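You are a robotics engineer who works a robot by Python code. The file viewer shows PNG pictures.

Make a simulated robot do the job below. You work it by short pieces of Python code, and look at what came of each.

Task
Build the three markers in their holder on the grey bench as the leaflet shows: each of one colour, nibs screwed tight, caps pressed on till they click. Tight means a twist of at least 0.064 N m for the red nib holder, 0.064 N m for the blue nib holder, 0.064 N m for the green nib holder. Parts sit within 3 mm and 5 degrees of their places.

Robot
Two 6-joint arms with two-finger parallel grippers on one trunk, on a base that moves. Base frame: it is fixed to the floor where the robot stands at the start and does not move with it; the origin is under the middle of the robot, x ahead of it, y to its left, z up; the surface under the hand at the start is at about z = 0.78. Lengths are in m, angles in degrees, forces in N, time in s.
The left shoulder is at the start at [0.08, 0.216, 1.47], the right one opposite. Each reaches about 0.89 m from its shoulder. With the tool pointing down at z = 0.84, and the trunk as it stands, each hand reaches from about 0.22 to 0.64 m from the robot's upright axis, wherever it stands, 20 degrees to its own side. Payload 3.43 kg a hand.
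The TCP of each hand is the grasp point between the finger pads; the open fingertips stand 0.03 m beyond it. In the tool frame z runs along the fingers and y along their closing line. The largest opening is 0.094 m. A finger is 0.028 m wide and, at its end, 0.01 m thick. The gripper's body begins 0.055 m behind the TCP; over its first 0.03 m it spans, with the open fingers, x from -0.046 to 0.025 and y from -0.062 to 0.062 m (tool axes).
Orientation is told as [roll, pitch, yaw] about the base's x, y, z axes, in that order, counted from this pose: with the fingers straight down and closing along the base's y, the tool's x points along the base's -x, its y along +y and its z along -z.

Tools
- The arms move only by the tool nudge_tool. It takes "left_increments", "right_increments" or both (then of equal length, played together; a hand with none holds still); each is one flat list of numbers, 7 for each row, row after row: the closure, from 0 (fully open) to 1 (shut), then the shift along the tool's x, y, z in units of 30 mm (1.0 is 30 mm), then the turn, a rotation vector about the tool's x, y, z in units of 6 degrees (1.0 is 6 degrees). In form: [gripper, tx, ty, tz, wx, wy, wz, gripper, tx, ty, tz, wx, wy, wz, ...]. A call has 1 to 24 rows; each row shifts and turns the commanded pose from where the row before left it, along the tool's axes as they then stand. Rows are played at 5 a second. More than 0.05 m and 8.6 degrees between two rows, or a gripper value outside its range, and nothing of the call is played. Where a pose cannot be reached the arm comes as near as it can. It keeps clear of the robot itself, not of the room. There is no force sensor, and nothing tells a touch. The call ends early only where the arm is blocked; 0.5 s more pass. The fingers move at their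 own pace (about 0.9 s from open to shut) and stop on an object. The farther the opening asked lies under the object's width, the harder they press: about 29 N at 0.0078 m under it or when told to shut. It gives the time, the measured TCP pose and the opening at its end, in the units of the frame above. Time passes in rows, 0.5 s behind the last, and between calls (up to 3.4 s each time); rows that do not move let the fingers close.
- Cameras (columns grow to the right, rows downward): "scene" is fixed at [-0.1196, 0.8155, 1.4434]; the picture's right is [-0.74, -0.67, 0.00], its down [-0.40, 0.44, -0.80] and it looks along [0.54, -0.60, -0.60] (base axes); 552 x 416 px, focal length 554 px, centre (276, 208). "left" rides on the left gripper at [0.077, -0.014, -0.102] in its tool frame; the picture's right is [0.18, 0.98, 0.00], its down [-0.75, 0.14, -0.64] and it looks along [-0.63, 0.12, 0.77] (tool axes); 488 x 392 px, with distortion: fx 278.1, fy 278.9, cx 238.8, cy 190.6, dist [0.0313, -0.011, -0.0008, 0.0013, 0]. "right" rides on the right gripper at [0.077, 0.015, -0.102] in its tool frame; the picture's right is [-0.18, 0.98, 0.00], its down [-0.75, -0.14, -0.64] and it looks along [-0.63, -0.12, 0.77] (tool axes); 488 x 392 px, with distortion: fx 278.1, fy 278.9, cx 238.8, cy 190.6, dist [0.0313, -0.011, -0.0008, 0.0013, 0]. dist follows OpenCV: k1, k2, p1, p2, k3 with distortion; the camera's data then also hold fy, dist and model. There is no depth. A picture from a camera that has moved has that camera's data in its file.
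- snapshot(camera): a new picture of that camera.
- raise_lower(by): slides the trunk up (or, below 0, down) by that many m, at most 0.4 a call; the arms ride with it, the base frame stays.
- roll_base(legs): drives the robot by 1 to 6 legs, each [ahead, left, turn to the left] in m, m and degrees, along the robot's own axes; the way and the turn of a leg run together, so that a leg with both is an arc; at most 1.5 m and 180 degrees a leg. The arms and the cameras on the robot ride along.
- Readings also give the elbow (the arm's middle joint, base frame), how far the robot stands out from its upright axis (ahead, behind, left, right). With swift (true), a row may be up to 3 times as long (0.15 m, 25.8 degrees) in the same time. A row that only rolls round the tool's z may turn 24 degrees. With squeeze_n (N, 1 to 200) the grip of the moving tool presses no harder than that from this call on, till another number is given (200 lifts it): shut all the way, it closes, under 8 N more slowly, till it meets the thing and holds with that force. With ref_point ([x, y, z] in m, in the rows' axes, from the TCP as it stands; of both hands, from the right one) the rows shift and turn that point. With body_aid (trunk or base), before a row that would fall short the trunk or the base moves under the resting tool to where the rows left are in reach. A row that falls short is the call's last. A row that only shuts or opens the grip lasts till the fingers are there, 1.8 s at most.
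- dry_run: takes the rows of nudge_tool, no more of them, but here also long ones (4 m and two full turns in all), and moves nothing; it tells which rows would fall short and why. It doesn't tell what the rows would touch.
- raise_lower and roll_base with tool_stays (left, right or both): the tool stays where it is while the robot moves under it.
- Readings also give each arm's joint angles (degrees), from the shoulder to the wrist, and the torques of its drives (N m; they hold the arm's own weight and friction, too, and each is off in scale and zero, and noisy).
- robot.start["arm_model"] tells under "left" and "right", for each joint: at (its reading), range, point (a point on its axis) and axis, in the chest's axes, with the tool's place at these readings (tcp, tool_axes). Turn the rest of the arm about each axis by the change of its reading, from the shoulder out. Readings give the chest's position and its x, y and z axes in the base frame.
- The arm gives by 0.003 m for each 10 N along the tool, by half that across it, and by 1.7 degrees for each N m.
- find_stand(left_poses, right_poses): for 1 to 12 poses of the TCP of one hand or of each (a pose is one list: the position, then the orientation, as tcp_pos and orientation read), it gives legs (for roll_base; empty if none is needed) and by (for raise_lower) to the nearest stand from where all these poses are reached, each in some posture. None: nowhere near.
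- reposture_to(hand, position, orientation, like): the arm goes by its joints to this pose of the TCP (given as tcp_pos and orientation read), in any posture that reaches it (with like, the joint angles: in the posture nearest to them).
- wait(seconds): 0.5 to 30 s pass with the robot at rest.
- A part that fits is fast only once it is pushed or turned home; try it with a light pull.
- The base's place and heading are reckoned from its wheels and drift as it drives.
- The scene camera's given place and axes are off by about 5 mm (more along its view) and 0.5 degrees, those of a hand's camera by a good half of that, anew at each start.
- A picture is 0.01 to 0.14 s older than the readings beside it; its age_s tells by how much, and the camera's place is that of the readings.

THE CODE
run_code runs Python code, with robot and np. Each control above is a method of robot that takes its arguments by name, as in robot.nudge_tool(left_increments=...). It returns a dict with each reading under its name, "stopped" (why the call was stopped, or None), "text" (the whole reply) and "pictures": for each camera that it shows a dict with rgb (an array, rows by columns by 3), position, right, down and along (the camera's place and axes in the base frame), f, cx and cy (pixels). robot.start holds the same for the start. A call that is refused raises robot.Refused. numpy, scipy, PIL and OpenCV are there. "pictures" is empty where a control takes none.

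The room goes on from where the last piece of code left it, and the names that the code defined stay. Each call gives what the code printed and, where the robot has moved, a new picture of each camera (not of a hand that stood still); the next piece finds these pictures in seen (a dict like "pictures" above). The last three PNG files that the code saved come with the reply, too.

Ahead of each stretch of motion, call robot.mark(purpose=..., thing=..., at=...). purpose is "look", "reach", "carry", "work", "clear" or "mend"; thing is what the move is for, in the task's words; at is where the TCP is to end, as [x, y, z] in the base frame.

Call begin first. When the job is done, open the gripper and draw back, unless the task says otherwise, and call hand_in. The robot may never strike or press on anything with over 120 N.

Request:
begin()

```text
The code runs in /workdir/runs/start0.
clock: 0.0
left_tcp_pos: [0.6031, 0.2101, 1.0537]
left_orientation: [0.1, 0.1, 0.0]
left_grip_width: 0.0941
left_joint angles: [-0.6, 30.2, 0.0, 82.0, 0.0, -112.2, 0.6]
left_joint torques: [0.41, 14.5, -0.42, 6.71, -0.14, -0.01, -0.14]
left_elbow: [0.2919, 0.2146, 1.1764]
right_tcp_pos: [0.4903, -0.1879, 1.0103]
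right_orientation: [0.0, -0.2, 0.1]
right_grip_width: 0.0938
right_joint angles: [-3.8, 10.9, 0.0, 102.9, -0.1, -113.8, 3.6]
right_joint torques: [0.38, 9.44, 0.64, 5.24, 0.02, 0.02, -0.05]
right_elbow: [0.184, -0.2102, 1.1183]
trunk travel left (down, up): [-0.801, 0.039]
robot x, y, heading: [-0.0022, -0.001, 0.2]
stands out: [0.649, 0.332, 0.305, 0.304]
chest position: [-0.0004, 0.0008, 1.4693]
chest axes: [[1.0, 0.0, -0.0003], [0.0, 1.0, 0.0], [0.0003, 0.0, 1.0]]
at 0 s; pictures: scene, right, left
```

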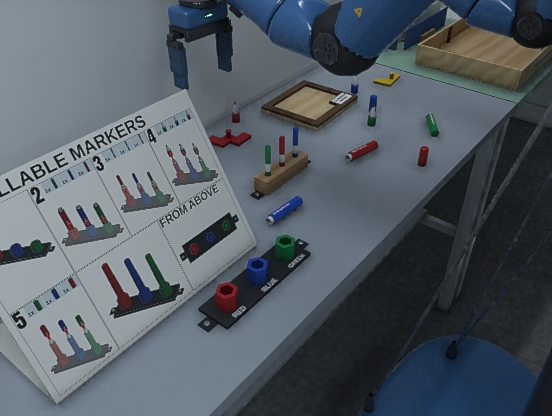

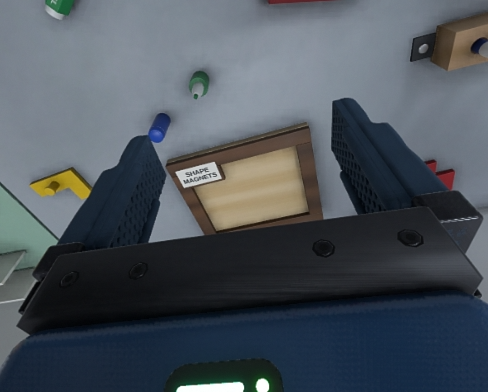

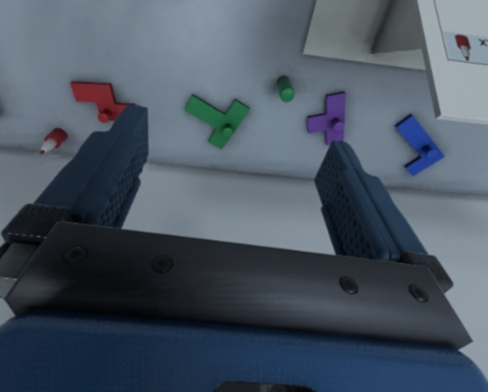

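```python
import cv2, json
from PIL import Image
s=robot.start
print(s.keys())
print(s['text'])
print(s['arm_model'])
for k,p in s['pictures'].items():
    print(k,{a:b for a,b in p.items() if a!='rgb'})
def save(img,name,scale=1,box=None):
    if box is not None:
        img=img[box[1]:box[3],box[0]:box[2]]
    im=Image.fromarray(img)
    im=im.resize((int(im.width*scale),int(im.height*scale)),Image.BICUBIC)
    im.save(name)
sc=s['pictures']['scene']['rgb']
save(sc,'a.png',4,(0,80,280,416))
save(sc,'b.png',4,(190,40,490,350))
```

```text
dict_keys(['stopped', 'text', 'clock', 'left_tcp_pos', 'left_orientation', 'left_grip_width', 'left_joint angles', 'left_joint torques', 'left_elbow', 'right_tcp_pos', 'right_orientation', 'right_grip_width', 'right_joint angles', 'right_joint torques', 'right_elbow', 'trunk travel left (down, up)', 'robot x, y, heading', 'stands out', 'chest position', 'chest axes', 'pictures', 'arm_model'])
clock: 0.0
left_tcp_pos: [0.6031, 0.2101, 1.0537]
left_orientation: [0.1, 0.1, 0.0]
left_grip_width: 0.0941
left_joint angles: [-0.6, 30.2, 0.0, 82.0, 0.0, -112.2, 0.6]
left_joint torques: [0.41, 14.5, -0.42, 6.71, -0.14, -0.01, -0.14]
left_elbow: [0.2919, 0.2146, 1.1764]
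right_tcp_pos: [0.4903, -0.1879, 1.0103]
right_orientation: [0.0, -0.2, 0.1]
right_grip_width: 0.0938
right_joint angles: [-3.8, 10.9, 0.0, 102.9, -0.1, -113.8, 3.6]
right_joint torques: [0.38, 9.44, 0.64, 5.24, 0.02, 0.02, -0.05]
right_elbow: [0.184, -0.2102, 1.1183]
trunk travel left (down, up): [-0.801, 0.039]
robot x, y, heading: [-0.0022, -0.001, 0.2]
stands out: [0.649, 0.332, 0.305, 0.304]
chest position: [-0.0004, 0.0008, 1.4693]
chest axes: [[1.0, 0.0, -0.0003], [0.0, 1.0, 0.0], [0.0003, 0.0, 1.0]]
{'left': {'at': [-0.6, 30.19, 0.0, 81.96, 0.0, -112.15, 0.6], 'range': [[-107.0, 107.0], [-66.0, 124.0], [0.0, 0.0], [2.0, 147.0], [-164.0, 164.0], [-115.0, 115.0], [-172.0, 172.0]], 'point': [[0.0796, 0.2156, 0.1021], [0.0796, 0.2156, 0.0002], [0.1343, 0.2151, -0.0937], [0.2939, 0.2134, -0.2944], [0.402, 0.2123, -0.2903], [0.602, 0.2102, -0.2089], [0.602, 0.2102, -0.2789]], 'axis': [[-0.0003, 0.0, 1.0], [-0.0104, -0.9999, 0.0], [0.0, 0.0, 0.0], [-0.0104, -0.9999, 0.0], [-0.9261, 0.0097, -0.3773], [-0.0104, -0.9999, 0.0], [-0.0002, 0.0, 1.0]], 'slides': [False, False, False, False, False, False, False], 'tcp': [0.602, 0.2102, -0.4139], 'tool_axes': [[-1.0, 0.0, -0.0002], [0.0, 1.0, 0.0], [0.0002, 0.0, -1.0]]}, 'right': {'at': [-3.76, 10.89, 0.0, 102.95, -0.05, -113.78, 3.62], 'range': [[-107.0, 107.0], [-66.0, 124.0], [0.0, 0.0], [2.0, 147.0], [-164.0, 164.0], [-115.0, 115.0], [-172.0, 172.0]], 'point': [[0.0796, -0.2156, 0.1021], [0.0796, -0.2156, 0.0002], [0.1002, -0.2143, -0.1065], [0.1843, -0.2088, -0.3487], [0.292, -0.2017, -0.3414], [0.4891, -0.1888, -0.2541], [0.4892, -0.1888, -0.3241]], 'axis': [[0.0003, 0.0, -1.0], [0.0655, -0.9979, 0.0], [0.0, 0.0, 0.0], [0.0655, -0.9979, 0.0], [0.9126, 0.0599, 0.4044], [0.0651, -0.9979, 0.0008], [0.0014, -0.0007, -1.0]], 'slides':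 [False, False, False, False, False, False, False], 'tcp': [0.4894, -0.1889, -0.4591], 'tool_axes': [[-1.0, -0.002, -0.0014], [-0.002, 1.0, -0.0007], [0.0014, -0.0007, -1.0]]}}
scene {'position': array([-0.1196,  0.8155,  1.4434]), 'right': array([-0.7445, -0.6676,  0.    ]), 'down': array([-0.3973,  0.443 , -0.8037]), 'along': array([ 0.5366, -0.5983, -0.5951]), 'f': 553.5, 'cx': 276.0, 'cy': 208.0, 'age_s': 0.025}
right {'position': array([ 0.4131, -0.1751,  1.1122]), 'right': array([ 0.1824,  0.9832, -0.0014]), 'down': array([ 0.7534, -0.1388,  0.6427]), 'along': array([ 0.6316, -0.1183, -0.7662]), 'f': 278.1, 'cx': 238.8, 'cy': 190.6, 'fy': 278.9, 'dist': array([ 0.0313, -0.011 , -0.0008,  0.0013,  0.    ]), 'model': 'radial', 'age_s': 0.029}
left {'position': array([0.5257, 0.1953, 1.1559]), 'right': array([-1.849e-01,  9.827e-01,  6.000e-04]), 'down': array([0.754 , 0.1416, 0.6415]), 'along': array([ 0.6303,  0.1191, -0.7672]), 'f': 278.1, 'cx': 238.8, 'cy': 190.6, 'fy': 278.9, 'dist': array([ 0.0313, -0.011 , -0.0008,  0.0013,  0.    ]), 'model': 'radial', 'age_s': 0.021}
at 0 s; pictures: a.png, b.png
```

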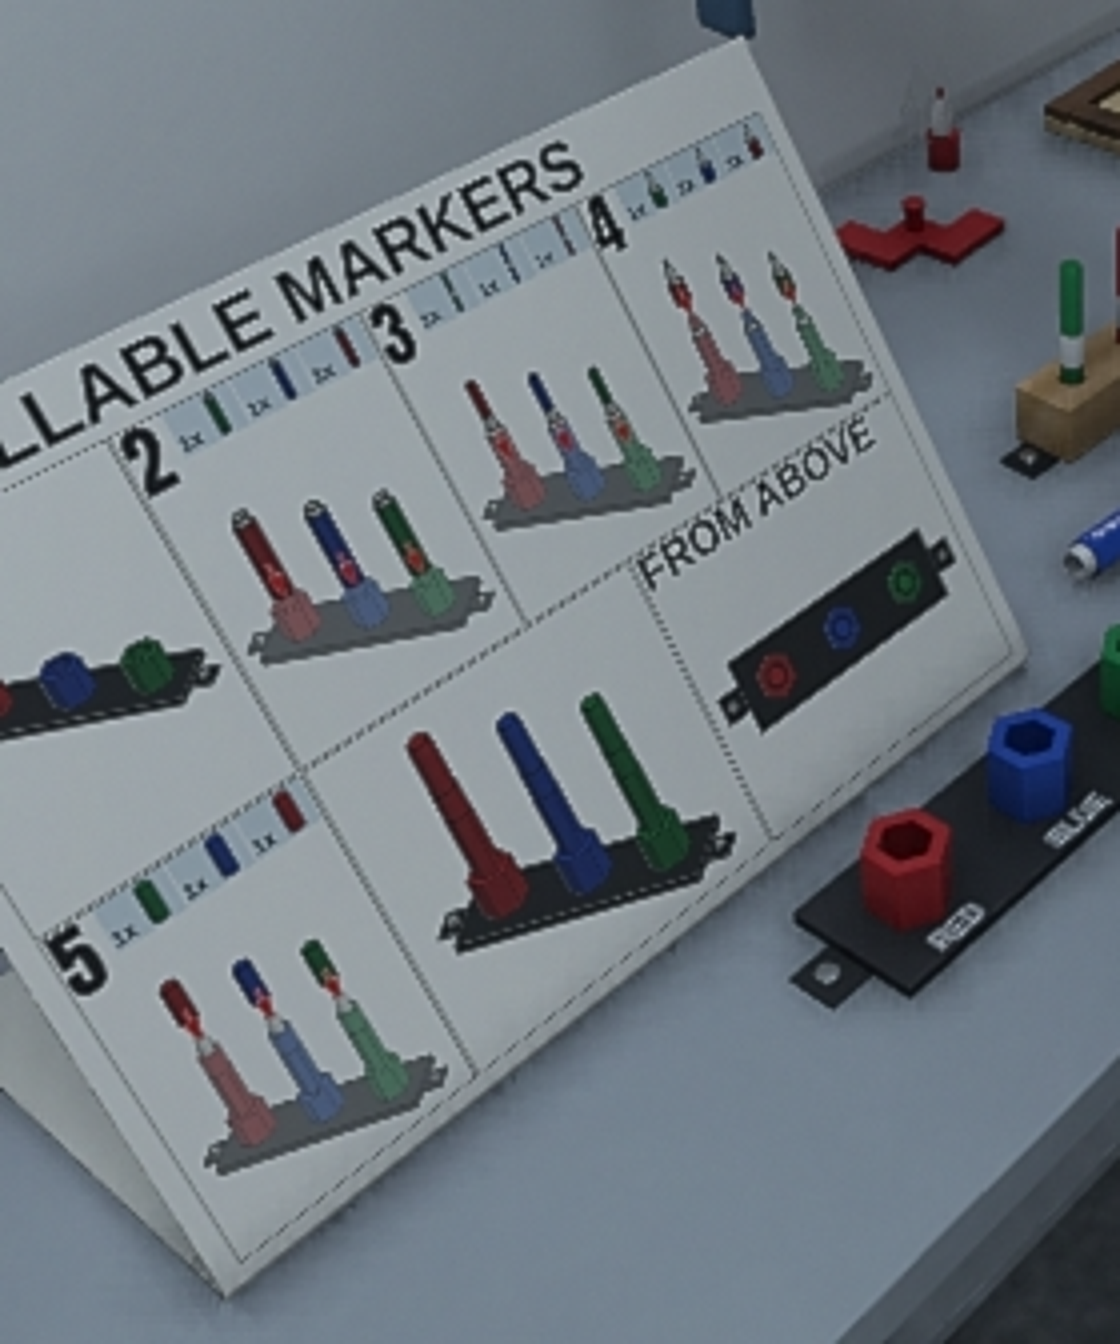

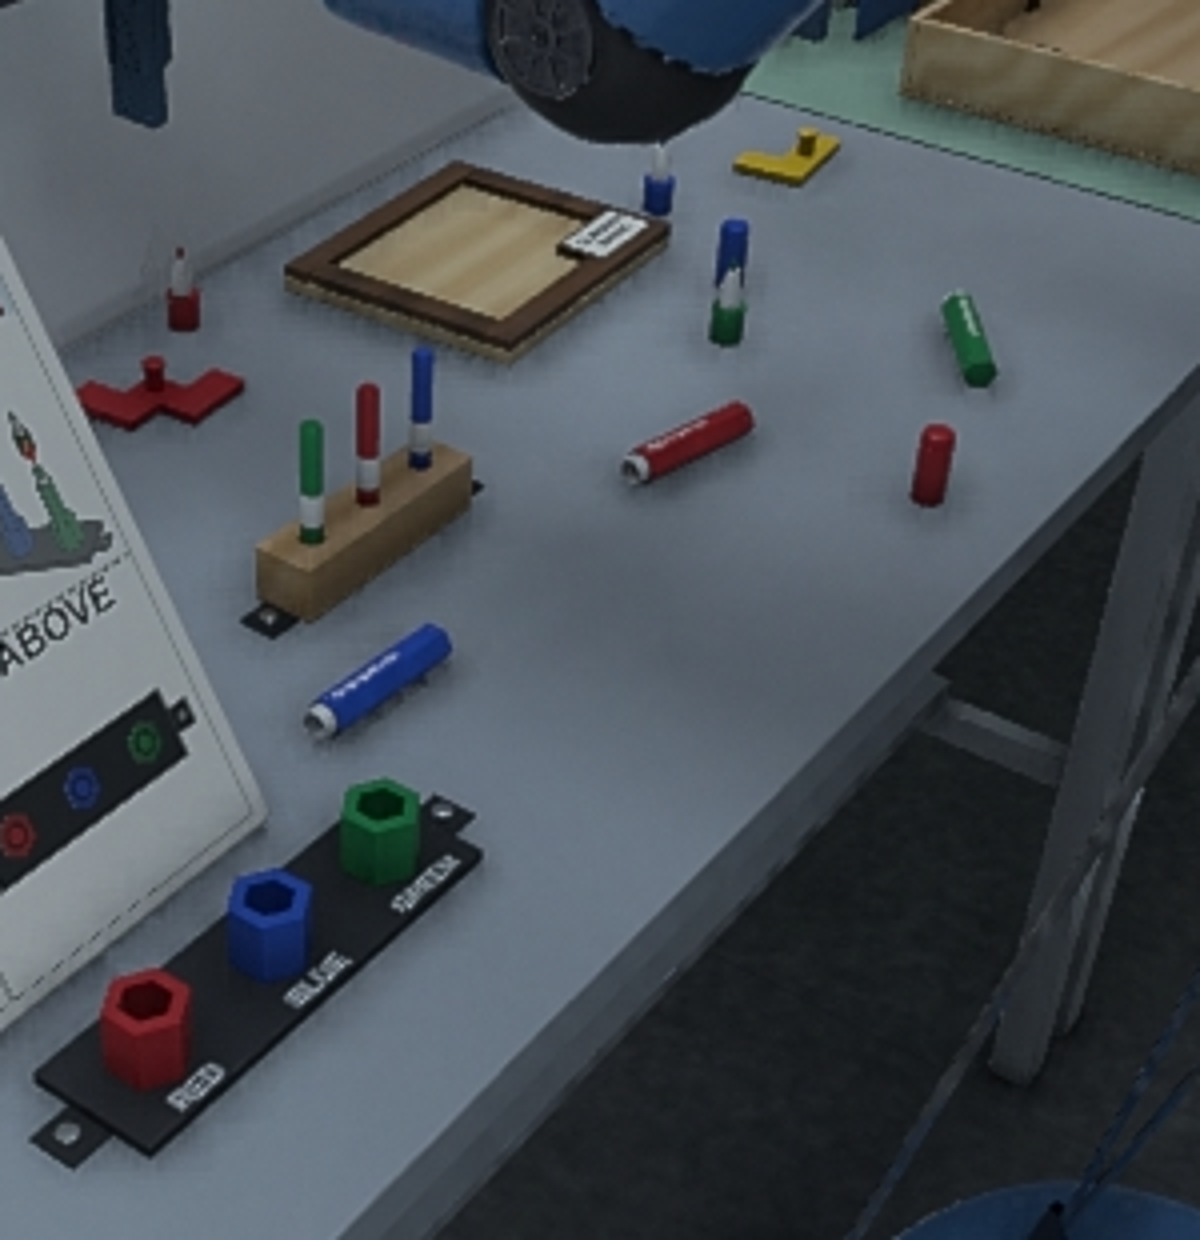

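```python
import time
def ray(p,u,v):
    if 'dist' in p and p.get('dist') is not None:
        K=np.array([[p['f'],0,p['cx']],[0,p['fy'],p['cy']],[0,0,1]])
        x,y=cv2.undistortPoints(np.array([[[u,v]]],float),K,np.array(p['dist'],float))[0,0]
    else:
        x=(u-p['cx'])/p['f']; y=(v-p['cy'])/p['f']
    d=x*np.array(p['right'])+y*np.array(p['down'])+np.array(p['along'])
    return np.array(p['position'],float),d/np.linalg.norm(d)
def onz(p,u,v,z):
    o,d=ray(p,u,v); return o+d*(z-o[2])/d[2]
def proj(p,X):
    X=np.atleast_2d(X)-p['position']
    c=np.stack([X@p['right'],X@p['down'],X@p['along']],1)
    x=c[:,0]/c[:,2]; y=c[:,1]/c[:,2]
    if 'dist' in p and p.get('dist') is not None:
        k1,k2,p1,p2,k3=p['dist']; r2=x*x+y*y
        g=1+k1*r2+k2*r2*r2+k3*r2**3
        xd=x*g+2*p1*x*y+p2*(r2+2*x*x); yd=y*g+p1*(r2+2*y*y)+2*p2*x*y
        return np.stack([p['f']*xd+p['cx'],p['fy']*yd+p['cy']],1)
    return np.stack([p['f']*x+p['cx'],p['f']*y+p['cy']],1)
def tri(obs):
    A=np.zeros((3,3));b=np.zeros(3)
    for p,u,v in obs:
        o,d=ray(p,u,v); M=np.eye(3)-np.outer(d,d); A+=M; b+=M@o
    X=np.linalg.solve(A,b)
    return X,[np.round(proj(p,X)[0]-[u,v],1) for p,u,v in obs]
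P0=s['pictures']
save(sc,'a.png',9,(85,100,225,230))
save(P0['right']['rgb'],'b.png',3,(0,0,488,260))
save(P0['left']['rgb'],'c.png',3,(0,0,488,260))
```

```text
at 0 s; pictures: a.png, b.png, c.png
```

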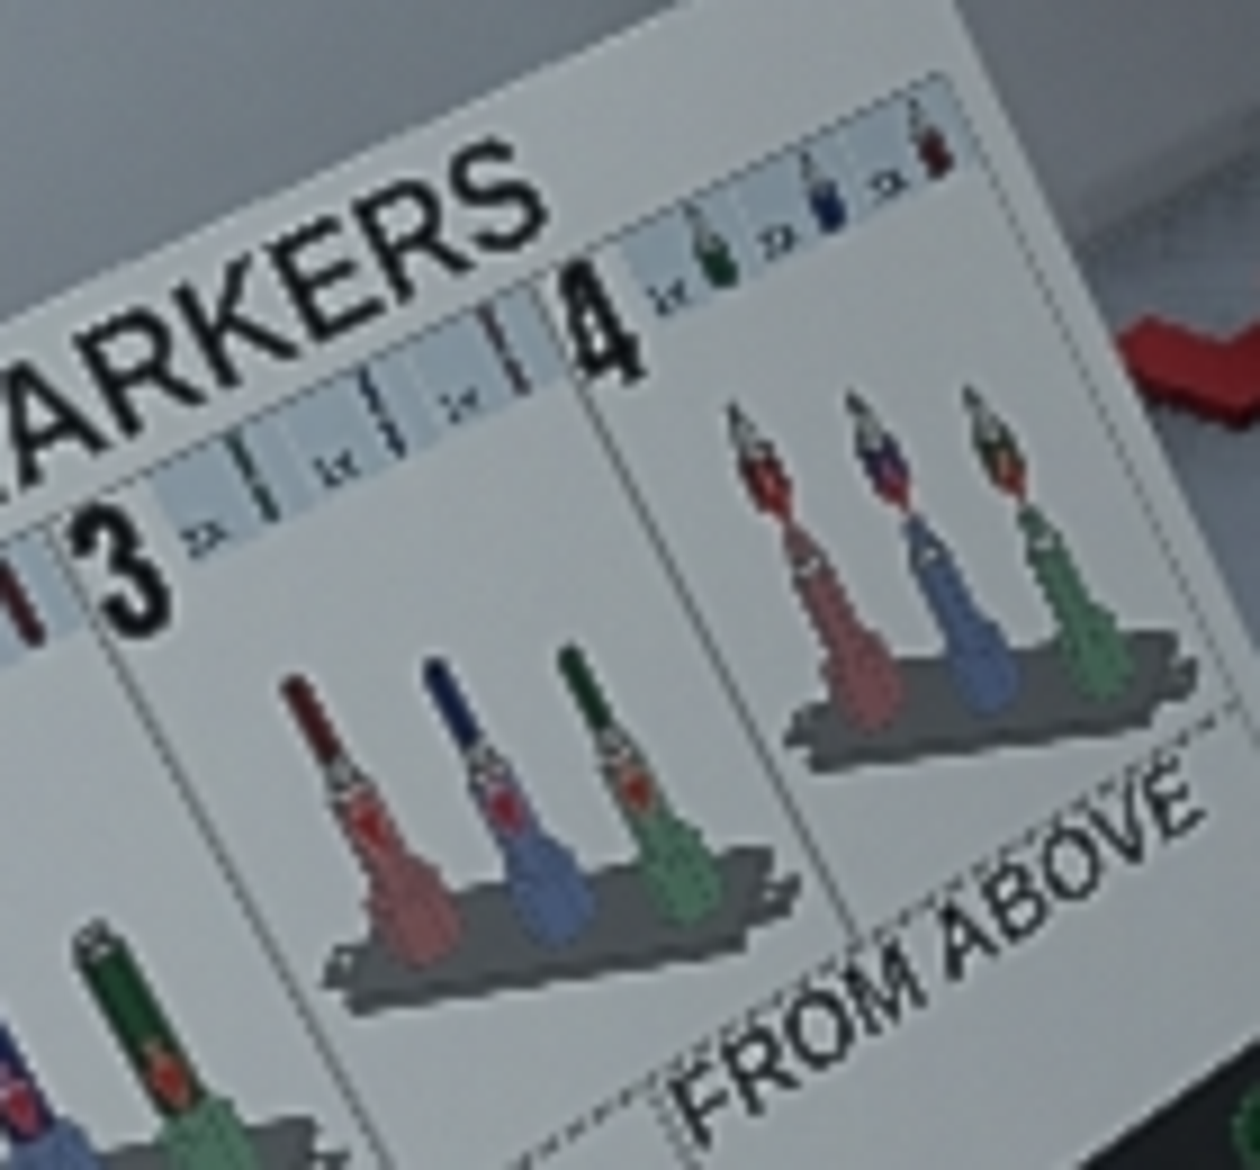

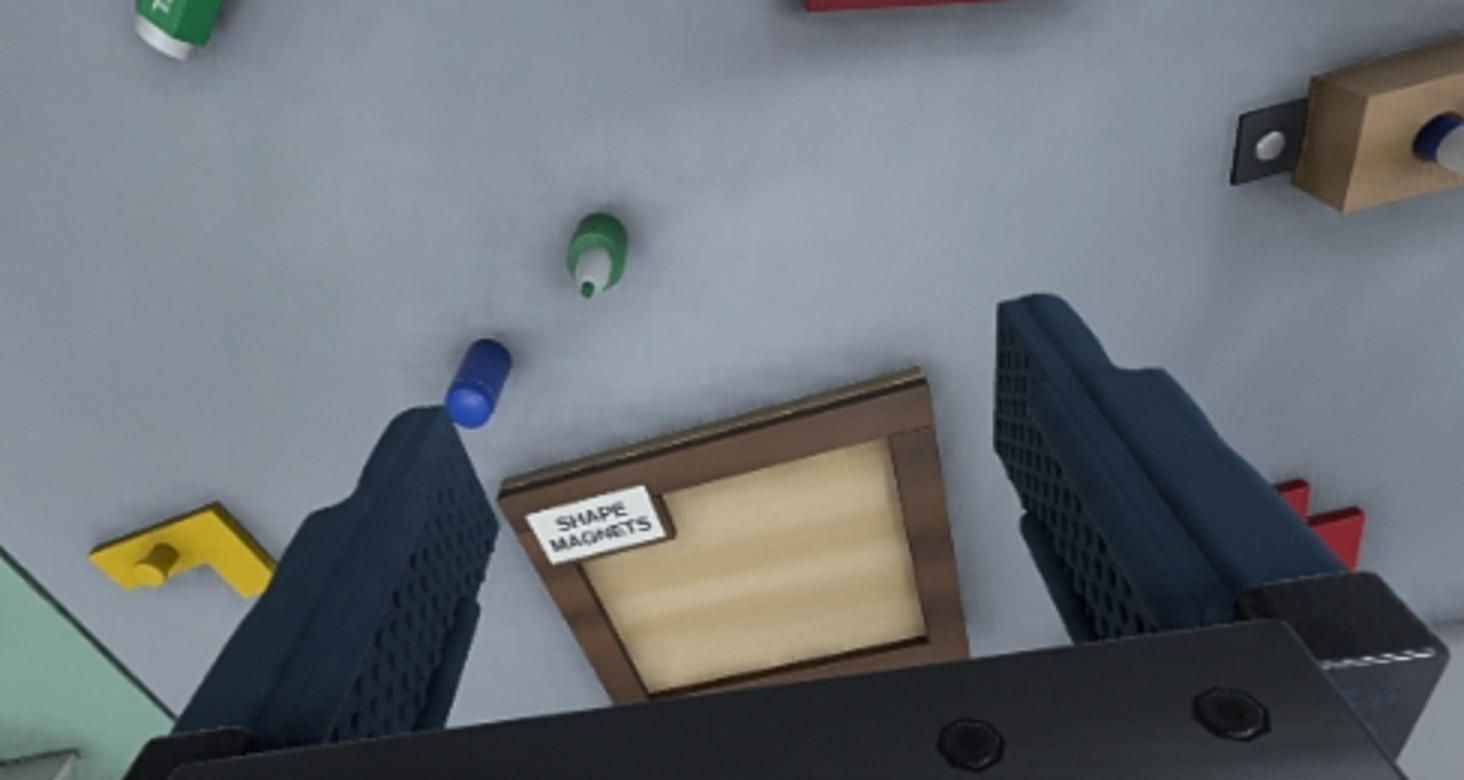

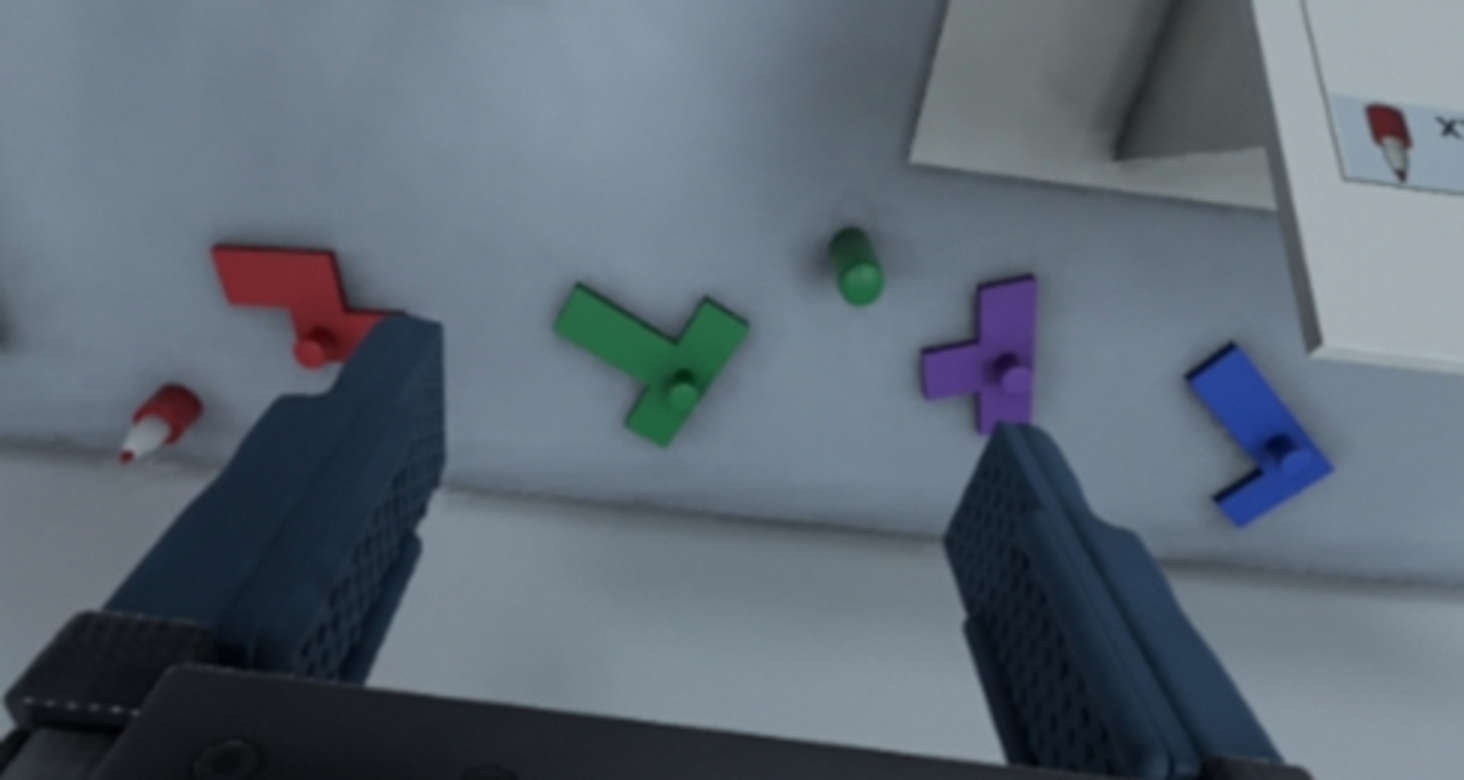

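```python
S=P0['scene'];R=P0['right'];L=P0['left']
def sb(x,y): return (190+x/4-0.375,40+y/4-0.375)
def r3(x,y): return (x/3-1/3,y/3-1/3)
print('green nib tip',tri([(S,*sb(735,262)),(R,*r3(587,291))]))
print('blue cap top',tri([(S,*sb(735,226)),(R,*r3(468,405))]))
print('red nib tip',tri([(S,*sb(180,250)),(L,*r3(126,457))]))
print('rack screw',tri([(S,*sb(490,487)),(R,*r3(1270,146))]))
print('frame corner',tri([(S,*sb(508,345)),(R,*r3(925,378))]))
print('frame corner2',tri([(S,*sb(670,226)),(R,*r3(500,493))]))
print('yellow knob',tri([(S,*sb(807,134)),(R,*r3(149,572))]))
print('red knob',tri([(S,*sb(154,362)),(L,*r3(312,351))]))
for z in (0.78,):
  for n,(x,y) in dict(rednib=(184,324),bluenib=(657,208),greennib=(726,338),redcap=(928,498),rs=(145,1070),bs=(268,962),gs=(378,868),screw1=(66,1133),screw2=(441,811),rackscrew=(268,617)).items():
    print(n,onz(S,*sb(x,y),z).round(4))
for n,(x,y) in dict(rb0=(632,470),rb1=(742,415),bb0=(318,720),bb1=(440,640),gb0=(955,297),gb1=(980,372)).items():
    print(n,onz(S,*sb(x,y),0.789).round(4))
print('greencap',onz(L,*r3(850,248),0.78))
print('bluecap',onz(R,*r3(489,360),0.78))
print('greennib',onz(R,*r3(599,240),0.78))
print('rednib',onz(L,*r3(178,406),0.78))
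print('wall',onz(L,*r3(440,488),0.78),onz(L,*r3(1400,578),0.78))
print('edge',onz(S,*sb(340,1238),0.78),onz(S,*sb(1198,368),0.78))
print('leaflet',onz(S,1025/4,80+665/4,0.78),onz(S,228/4,80+1295/4,0.78), onz(L,*r3(910,160),0.78))
print('leaflet top',tri([(S,742/4,80+38/4),(L,*r3(1318,350))]))
```

```text
green nib tip (array([ 0.50660619, -0.2322805 ,  0.85823931]), [array([1.1, 0.4]), array([1.9, 2.7])])
blue cap top (array([ 0.54104902, -0.28592191,  0.85151458]), [array([1.3, 0.5]), array([2.2, 2.8])])
red nib tip (array([0.74043425, 0.00167103, 0.87574755]), [array([-0.4,  0. ]), array([-0.5, -0.5])])
rack screw (array([ 0.51637607, -0.00927366,  0.80350856]), [array([-1. , -0.6]), array([-0.9, -2.5])])
frame corner (array([ 0.58362218, -0.12146474,  0.81586897]), [array([2.4, 1.9]), array([2.5, 5.7])])
frame corner2 (array([ 0.59406797, -0.29755881,  0.82946468]), [array([1.7, 1. ]), array([2.3, 3.6])])
yellow knob (array([ 0.58985962, -0.44313232,  0.84911752]), [array([0.8, 0.2]), array([1.6, 1.2])])
red knob (array([0.70025901, 0.06350276, 0.84200699]), [array([-0.2,  0. ]), array([-0.2, -0.3])])
rednib [ 0.8065 -0.0623  0.78  ]
bluenib [ 0.6828 -0.4072  0.78  ]
greennib [ 0.5376 -0.278   0.78  ]
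redcap [ 0.3451 -0.1945  0.78  ]
rs [0.3587 0.4039 0.78  ]
bs [0.3647 0.3252 0.78  ]
gs [0.3695 0.2483 0.78  ]
screw1 [0.3577 0.448  0.78  ]
screw2 [0.3739 0.1988 0.78  ]
rackscrew [0.5417 0.1387 0.78  ]
rb0 [ 0.479  -0.0952  0.789 ]
rb1 [ 0.4674 -0.1892  0.789 ]
bb0 [0.4552 0.1945 0.789 ]
bb1 [0.4539 0.1043 0.789 ]
gb0 [ 0.4503 -0.4085  0.789 ]
gb1 [ 0.3889 -0.3298  0.789 ]
greencap [0.64068088 0.27662896 0.78      ]
bluecap [ 0.55298774 -0.30083558  0.78      ]
greennib [ 0.51335429 -0.24101165  0.78      ]
rednib [ 0.77809995 -0.03097883  0.78      ]
wall [0.80373122 0.09540563 0.78      ] [0.76568686 0.64356826 0.78      ]
edge [0.24289889 0.41440867 0.78      ] [ 0.29793855 -0.4401713   0.78      ]
leaflet [0.42661542 0.26096936 0.78      ] [0.40145947 0.68160013 0.78      ] [0.60216627 0.29072711 0.78      ]
leaflet top (array([0.55959988, 0.28039676, 1.05535417]), [array([0.8, 0.6]), array([1.1, 4. ])])
at 0 s; pictures: none, as the robot has not moved
```

```python
from PIL import ImageDraw
def view(p,box,scale,name,pts=None,lines=None,gamma=1.0,grid=10,interp=cv2.INTER_CUBIC):
    img=p['rgb'] if isinstance(p,dict) else p
    x0,y0,x1,y1=[int(v) for v in box]
    x0=max(x0,0);y0=max(y0,0);x1=min(x1,img.shape[1]);y1=min(y1,img.shape[0])
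    c=img[y0:y1,x0:x1].astype(np.float32)/255
    c=cv2.resize(c,None,fx=scale,fy=scale,interpolation=interp)
    c=(np.clip(c,0,1)**gamma*255).astype(np.uint8)
    im=Image.fromarray(c); d=ImageDraw.Draw(im)
    T=lambda u,v:((u-x0+0.5)*scale-0.5,(v-y0+0.5)*scale-0.5)
    if grid:
        for u in range((x0//grid+1)*grid,x1,grid):
            X,_=T(u,0); d.line([X,0,X,8],fill=(255,255,0)); d.text((X-8,9),str(u),fill=(255,255,0))
            for v in range((y0//grid+1)*grid,y1,grid):
                X,Y=T(u,v); d.point([X,Y],fill=(255,255,0)); d.point([X+1,Y],fill=(255,255,0));d.point([X,Y+1],fill=(255,255,0))
        for v in range((y0//grid+1)*grid,y1,grid):
            _,Y=T(0,v); d.line([0,Y,8,Y],fill=(255,255,0)); d.text((10,Y-5),str(v),fill=(255,255,0))
    if pts is not None:
        for u,v in pts:
            X,Y=T(u,v); d.line([X-4,Y,X+4,Y],fill=(255,0,255)); d.line([X,Y-4,X,Y+4],fill=(255,0,255))
    if lines is not None:
        for l in lines:
            d.line([c for u,v in l for c in T(u,v)],fill=(255,160,0))
    if name: im.save(name)
    return im
view(S,(190,190,320,340),8,'a.png',gamma=0.7)
view(S,(195,60,335,210),8,'b.png',gamma=0.7)
view(S,(330,60,460,180),9,'c.png',gamma=0.7)
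```

```text
at 0 s; pictures: a.png, b.png, c.png
```

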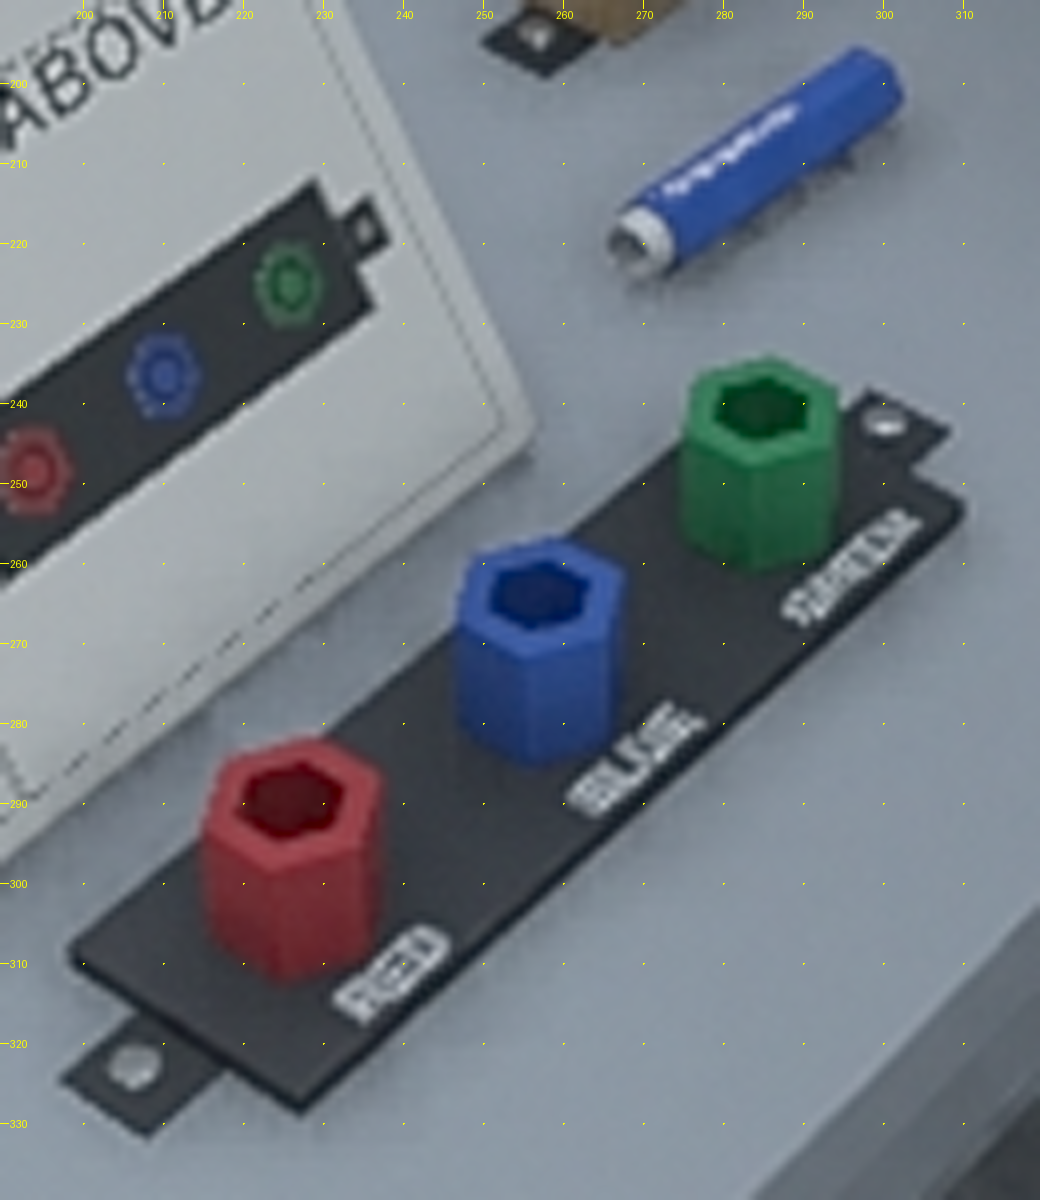

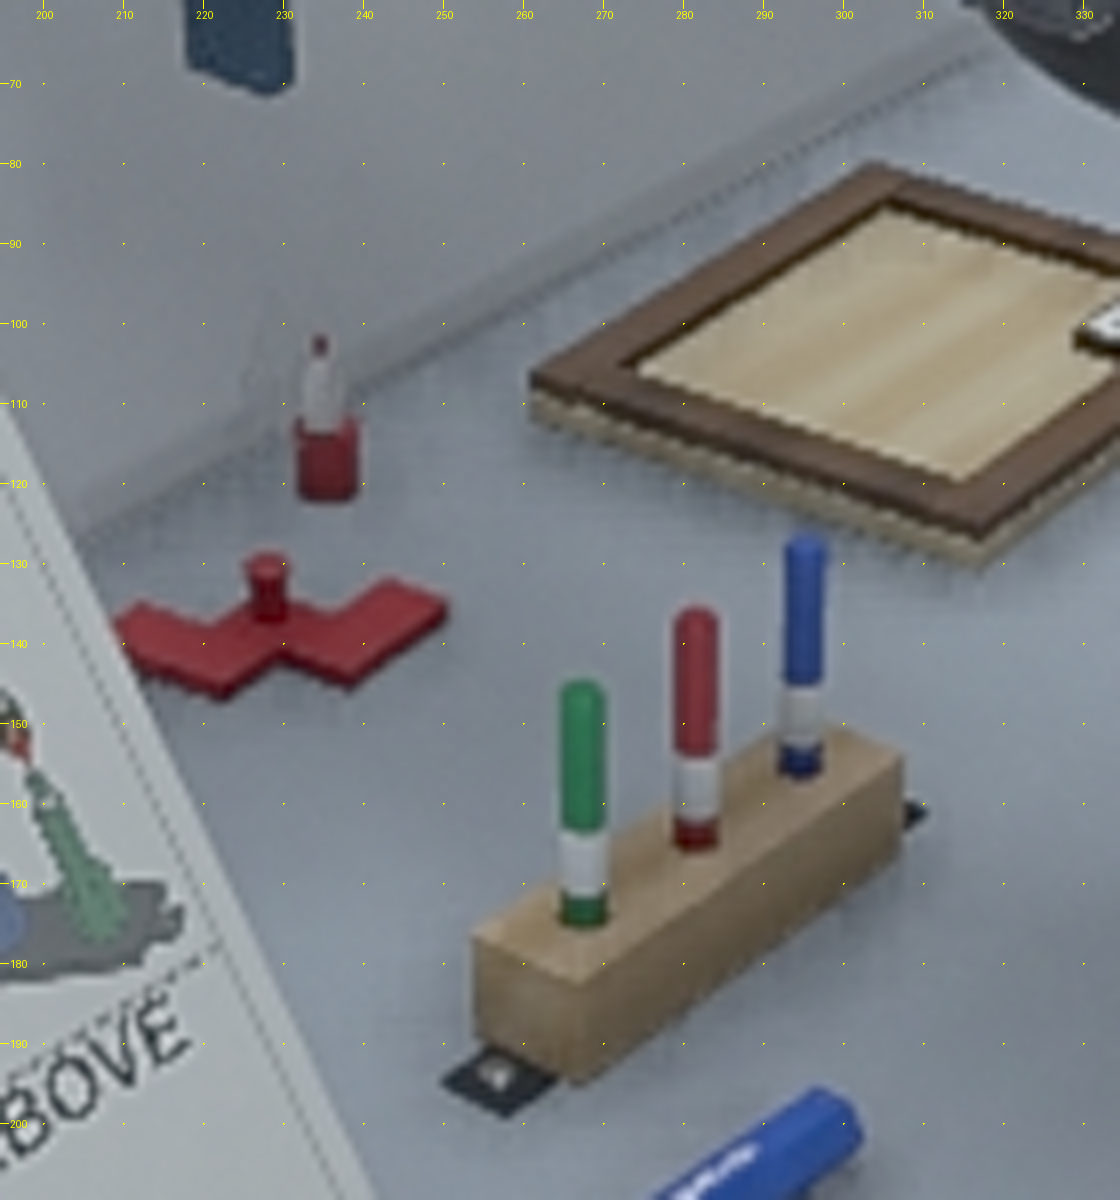

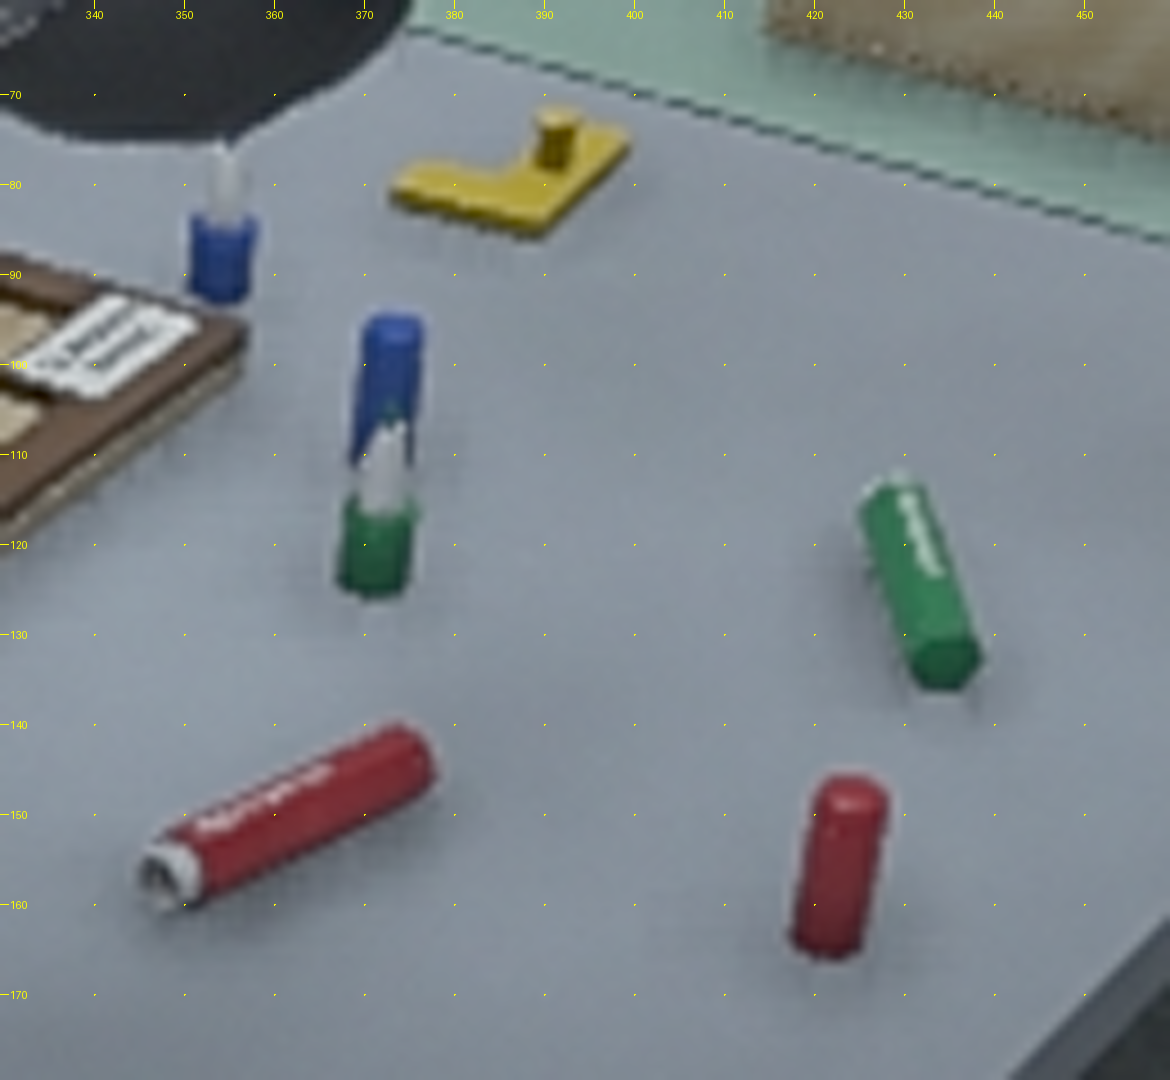

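```python
view(R,(20,60,340,240),4,'a.png',gamma=0.8)
view(L,(20,40,260,200),5,'b.png',gamma=0.8)
im1=view(S,(155,0,245,130),7,None,gamma=0.6,pts=proj(S,[[0.6031+dx,0.2101+dy,1.0237] for dx in(-.014,.014) for dy in (-.057,-.047,.047,.057)]))
im2=view(R,(400,0,488,100),7,None,gamma=0.8)
im=Image.new('RGB',(im1.width+im2.width,im1.height)); im.paste(im1,(0,0)); im.paste(im2,(im1.width,0)); im.save('c.png')
```

```text
at 0 s; pictures: a.png, b.png, c.png
```

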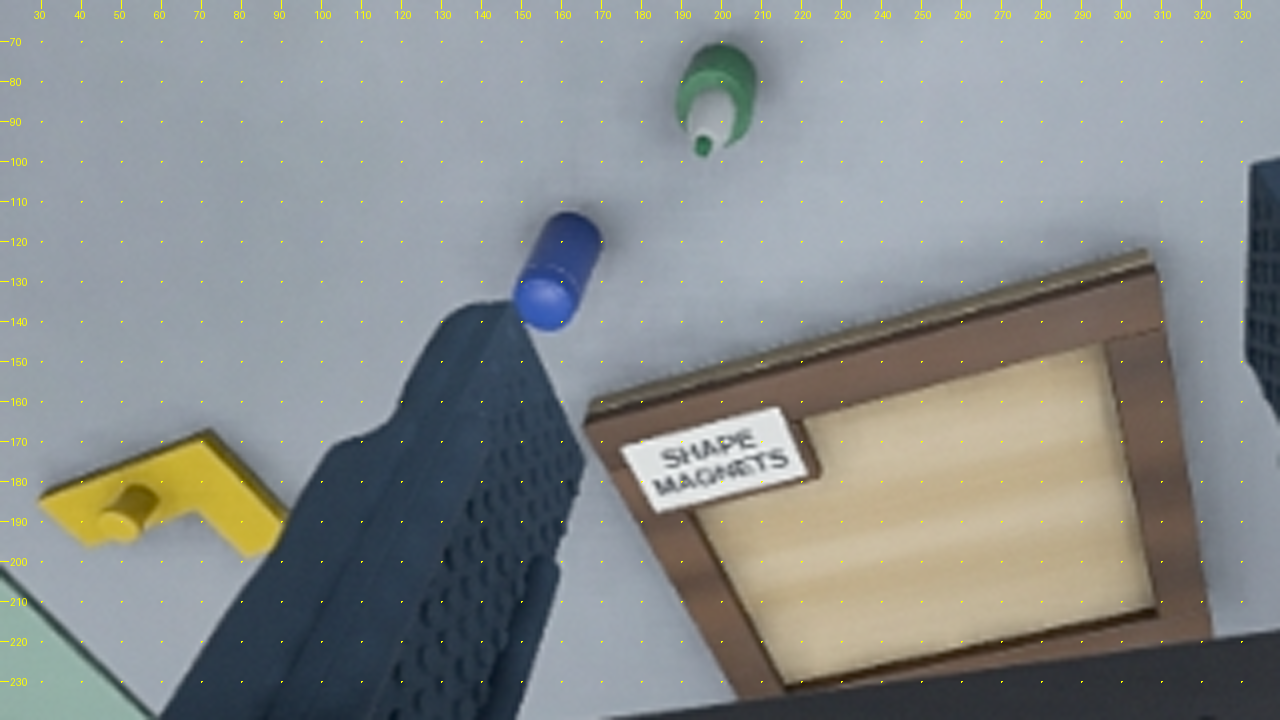

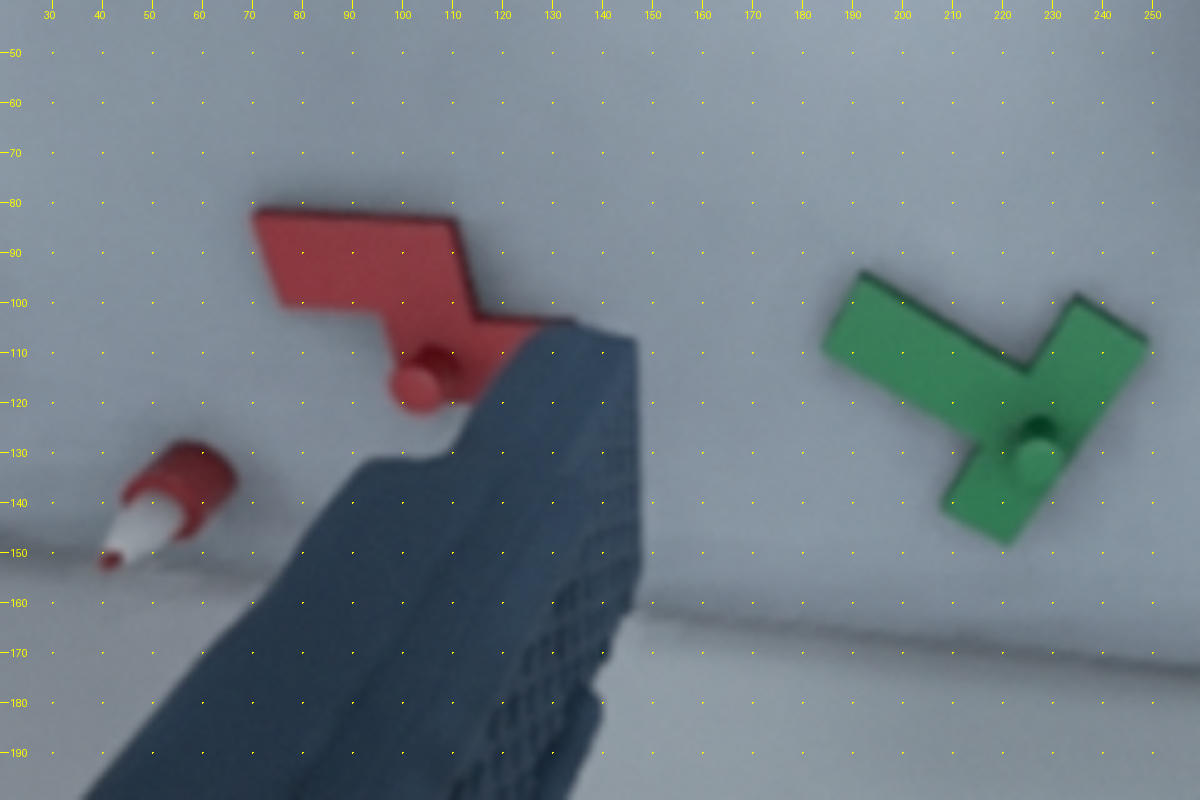

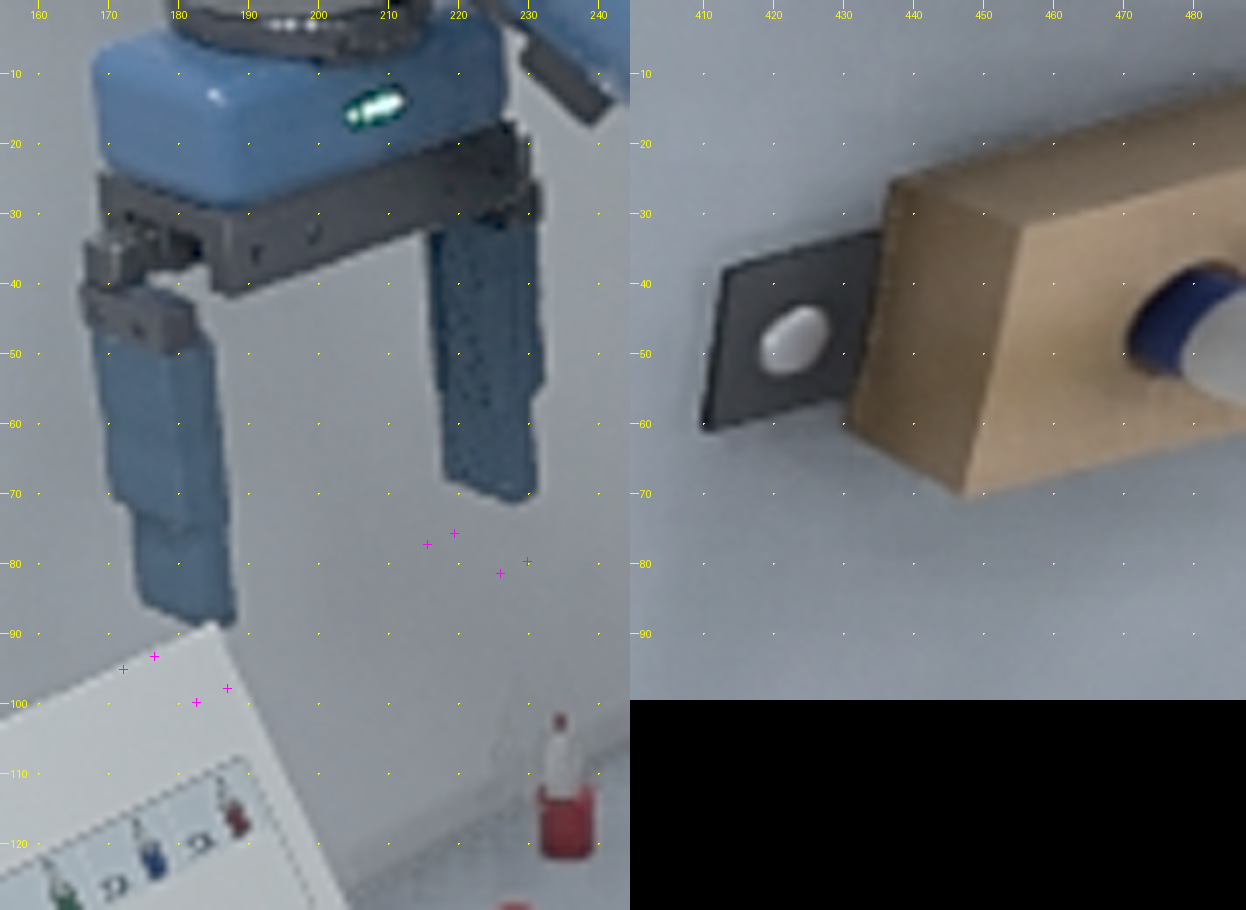

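```python
from scipy.optimize import least_squares
from scipy.spatial.transform import Rotation as Rot
R0=np.diag([-1.,1,-1])
def ori2R(o): return Rot.from_euler('xyz',o,degrees=True).as_matrix()@R0
def R2ori(Rm): return Rot.from_matrix(Rm@R0.T).as_euler('xyz',degrees=True)
def tcp(r,h): return np.array(r[h+'_tcp_pos']),ori2R(r[h+'_orientation'])
for h,p in (('left',L),('right',R)):
    t,Rm=tcp(s,h)
    print(h,(Rm.T@(p['position']-t)).round(4),(Rm.T@np.stack([p['right'],p['down'],p['along']],1)).T.round(4))
    print(proj(p,[t+Rm@[dx,dy,0.03] for dy in(-.047,.047) for dx in (.0125,-.0125)]).round(1))
def pert(p,x):
    q=dict(p); Rr=Rot.from_rotvec(x[3:6]).as_matrix()
    q['position']=p['position']+x[:3]
    for k in('right','down','along'): q[k]=Rr@p[k]
    return q
corr=[('gn',(372.9,104.5),R,(195.3,96.6)),('fc1',(317,124),R,(308.3,126.8)),('fc2',(357,96),R,(165.5,165.8)),
('fc1b',(317,130.8),R,(306,121.8)),('yk',(391.7,72.6),R,(49.5,190.5)),('yc',(389.3,84),R,(71.5,169)),('yc2',(399.5,74.8),R,(29,184)),
('rackc',(307.4,154.2),R,(455.5,31.7)),('rackc2',(299.5,150.3),R,(447.3,70.5)),('tab',(310.7,161),R,(412.8,38)),('fin',(272,105.3),R,(308.5,213)),
('rn',(234.5,102),L,(41.2,152)),('rk',(228,130),L,(103,117.3)),('rc',(250.6,134.8),L,(70,82.3)),('rc2',(238.3,144.3),L,(110.3,84.2)),('rc3',(243,132),L,(76,101))]
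ft=[((.0125,.057),(174.6,85.6)),((-.0125,.057),(183.5,89.5)),((-.0125,.047),(188,88.3)),((.0125,-.047),(218,67.8)),((-.0125,-.047),(227.5,71.4)),((-.0125,-.057),(231,70))]
X0=np.array([tri([(S,*a),(c,*b)])[0] for n,a,c,b in corr])
def res(x):
    S_=pert(S,x[:6]);R_=pert(R,x[6:12]);L_=pert(L,x[12:18]);X=x[18:].reshape(-1,3)
    r=[x[:3]/.006,x[3:6]/.009,x[6:9]/.002,x[9:12]/.005,x[12:15]/.002,x[15:18]/.005]
    for (n,a,c,b),Xi in zip(corr,X):
        r+=[(proj(S_,Xi)[0]-a)/.5,(proj(R_ if c is R else L_,Xi)[0]-b)/.7]
    for d,a in ft: r.append((proj(S_,[.6031+d[0],.2101+d[1],1.0237])[0]-a)/1.0)
    r.append([(X[0,2]-X[11,2])/.001,(X[1,2]-X[2,2])/.001,(X[4,2]-X[12,2])/.001,(X[5,2]-X[14,2])/.001,(X[7,2]-X[8,2])/.001])
    return np.concatenate(r)
o=least_squares(res,np.r_[np.zeros(18),X0.ravel()])
print(o.cost,o.x[:18].reshape(3,6).round(4))
for c,X in zip(corr,o.x[18:].reshape(-1,3)): print(c[0],X.round(4))
S1=pert(S,o.x[:6]);R1=pert(R,o.x[6:12]);L1=pert(L,o.x[12:18])
print(res(o.x).round(1))
```

```text
left [ 0.0776 -0.0146 -0.1021] [[ 0.1849  0.9827  0.0014]
 [-0.7529  0.1427 -0.6426]
 [-0.6316  0.1178  0.7663]]
[[150.8 108.6]
 [151.6 151.3]
 [329.9 139.8]
 [313.2 176.6]]
right [ 0.0768  0.0129 -0.1022] [[-0.1841  0.9829  0.002 ]
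 [-0.7554 -0.1401 -0.6401]
 [-0.6287 -0.1194  0.7684]]
[[151.3 138.8]
 [167.5 175.8]
 [331.4 107.5]
 [330.1 150.6]]
37.49514127167092 [[-0.0003  0.0055 -0.0026  0.0073  0.0101  0.0006]
 [ 0.0008  0.0003 -0.0007 -0.0028 -0.0025  0.0005]
 [-0.0002  0.0005 -0.0004  0.0014  0.0013  0.0012]]
gn [ 0.5147 -0.2395  0.8326]
fc1 [ 0.5895 -0.1211  0.7986]
fc2 [ 0.6119 -0.3146  0.7982]
fc1b [ 0.5902 -0.1212  0.7817]
yk [ 0.6191 -0.49    0.8047]
yc [ 0.6011 -0.4542  0.7864]
yc2 [ 0.617  -0.5344  0.7834]
rackc [0.5089 0.0139 0.811 ]
rackc2 [0.5409 0.0136 0.8118]
tab [ 0.5166 -0.0082  0.7794]
fin [ 0.7398 -0.1243  0.7976]
rn [ 0.7733 -0.0261  0.8325]
rk [0.7215 0.0487 0.8049]
rc [0.6898 0.0058 0.7866]
rc2 [0.682  0.056  0.7862]
rc3 [0.7145 0.0079 0.7856]
[-0.   0.9 -0.4  0.8  1.1  0.1  0.4  0.1 -0.3 -0.6 -0.5  0.1 -0.1  0.3
 -0.2  0.3  0.3  0.2  0.9  0.5  0.3  0.5  1.5  1.7  0.5  1.4  0.1 -0.7
  0.2 -0.2  0.4  0.3  0.1  0.3 -0.6 -0.7 -0.2 -0.5 -0.5  0.4 -0.3 -0.
 -0.1 -0.  -0.  -0.   1.8  0.4  0.8  1.  -4.9 -2.9 -1.8 -3.5  1.4  0.9
  0.5  0.9  0.2  0.3  0.1  0.3  0.4 -0.3  0.3  0.1  0.1  0.3 -0.1  0.1
  0.4 -0.   0.2  0.2 -0.4 -0.4 -0.  -0.3 -0.5  0.  -0.2 -0.2 -0.2  0.1
  0.2  0.4  0.2 -0.3 -0.3  0.2 -0.5  0.3 -0.1  0.1  0.1  0.3 -0.2  0.2
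 -0.8]
at 0 s; pictures: none, as the robot has not moved
```

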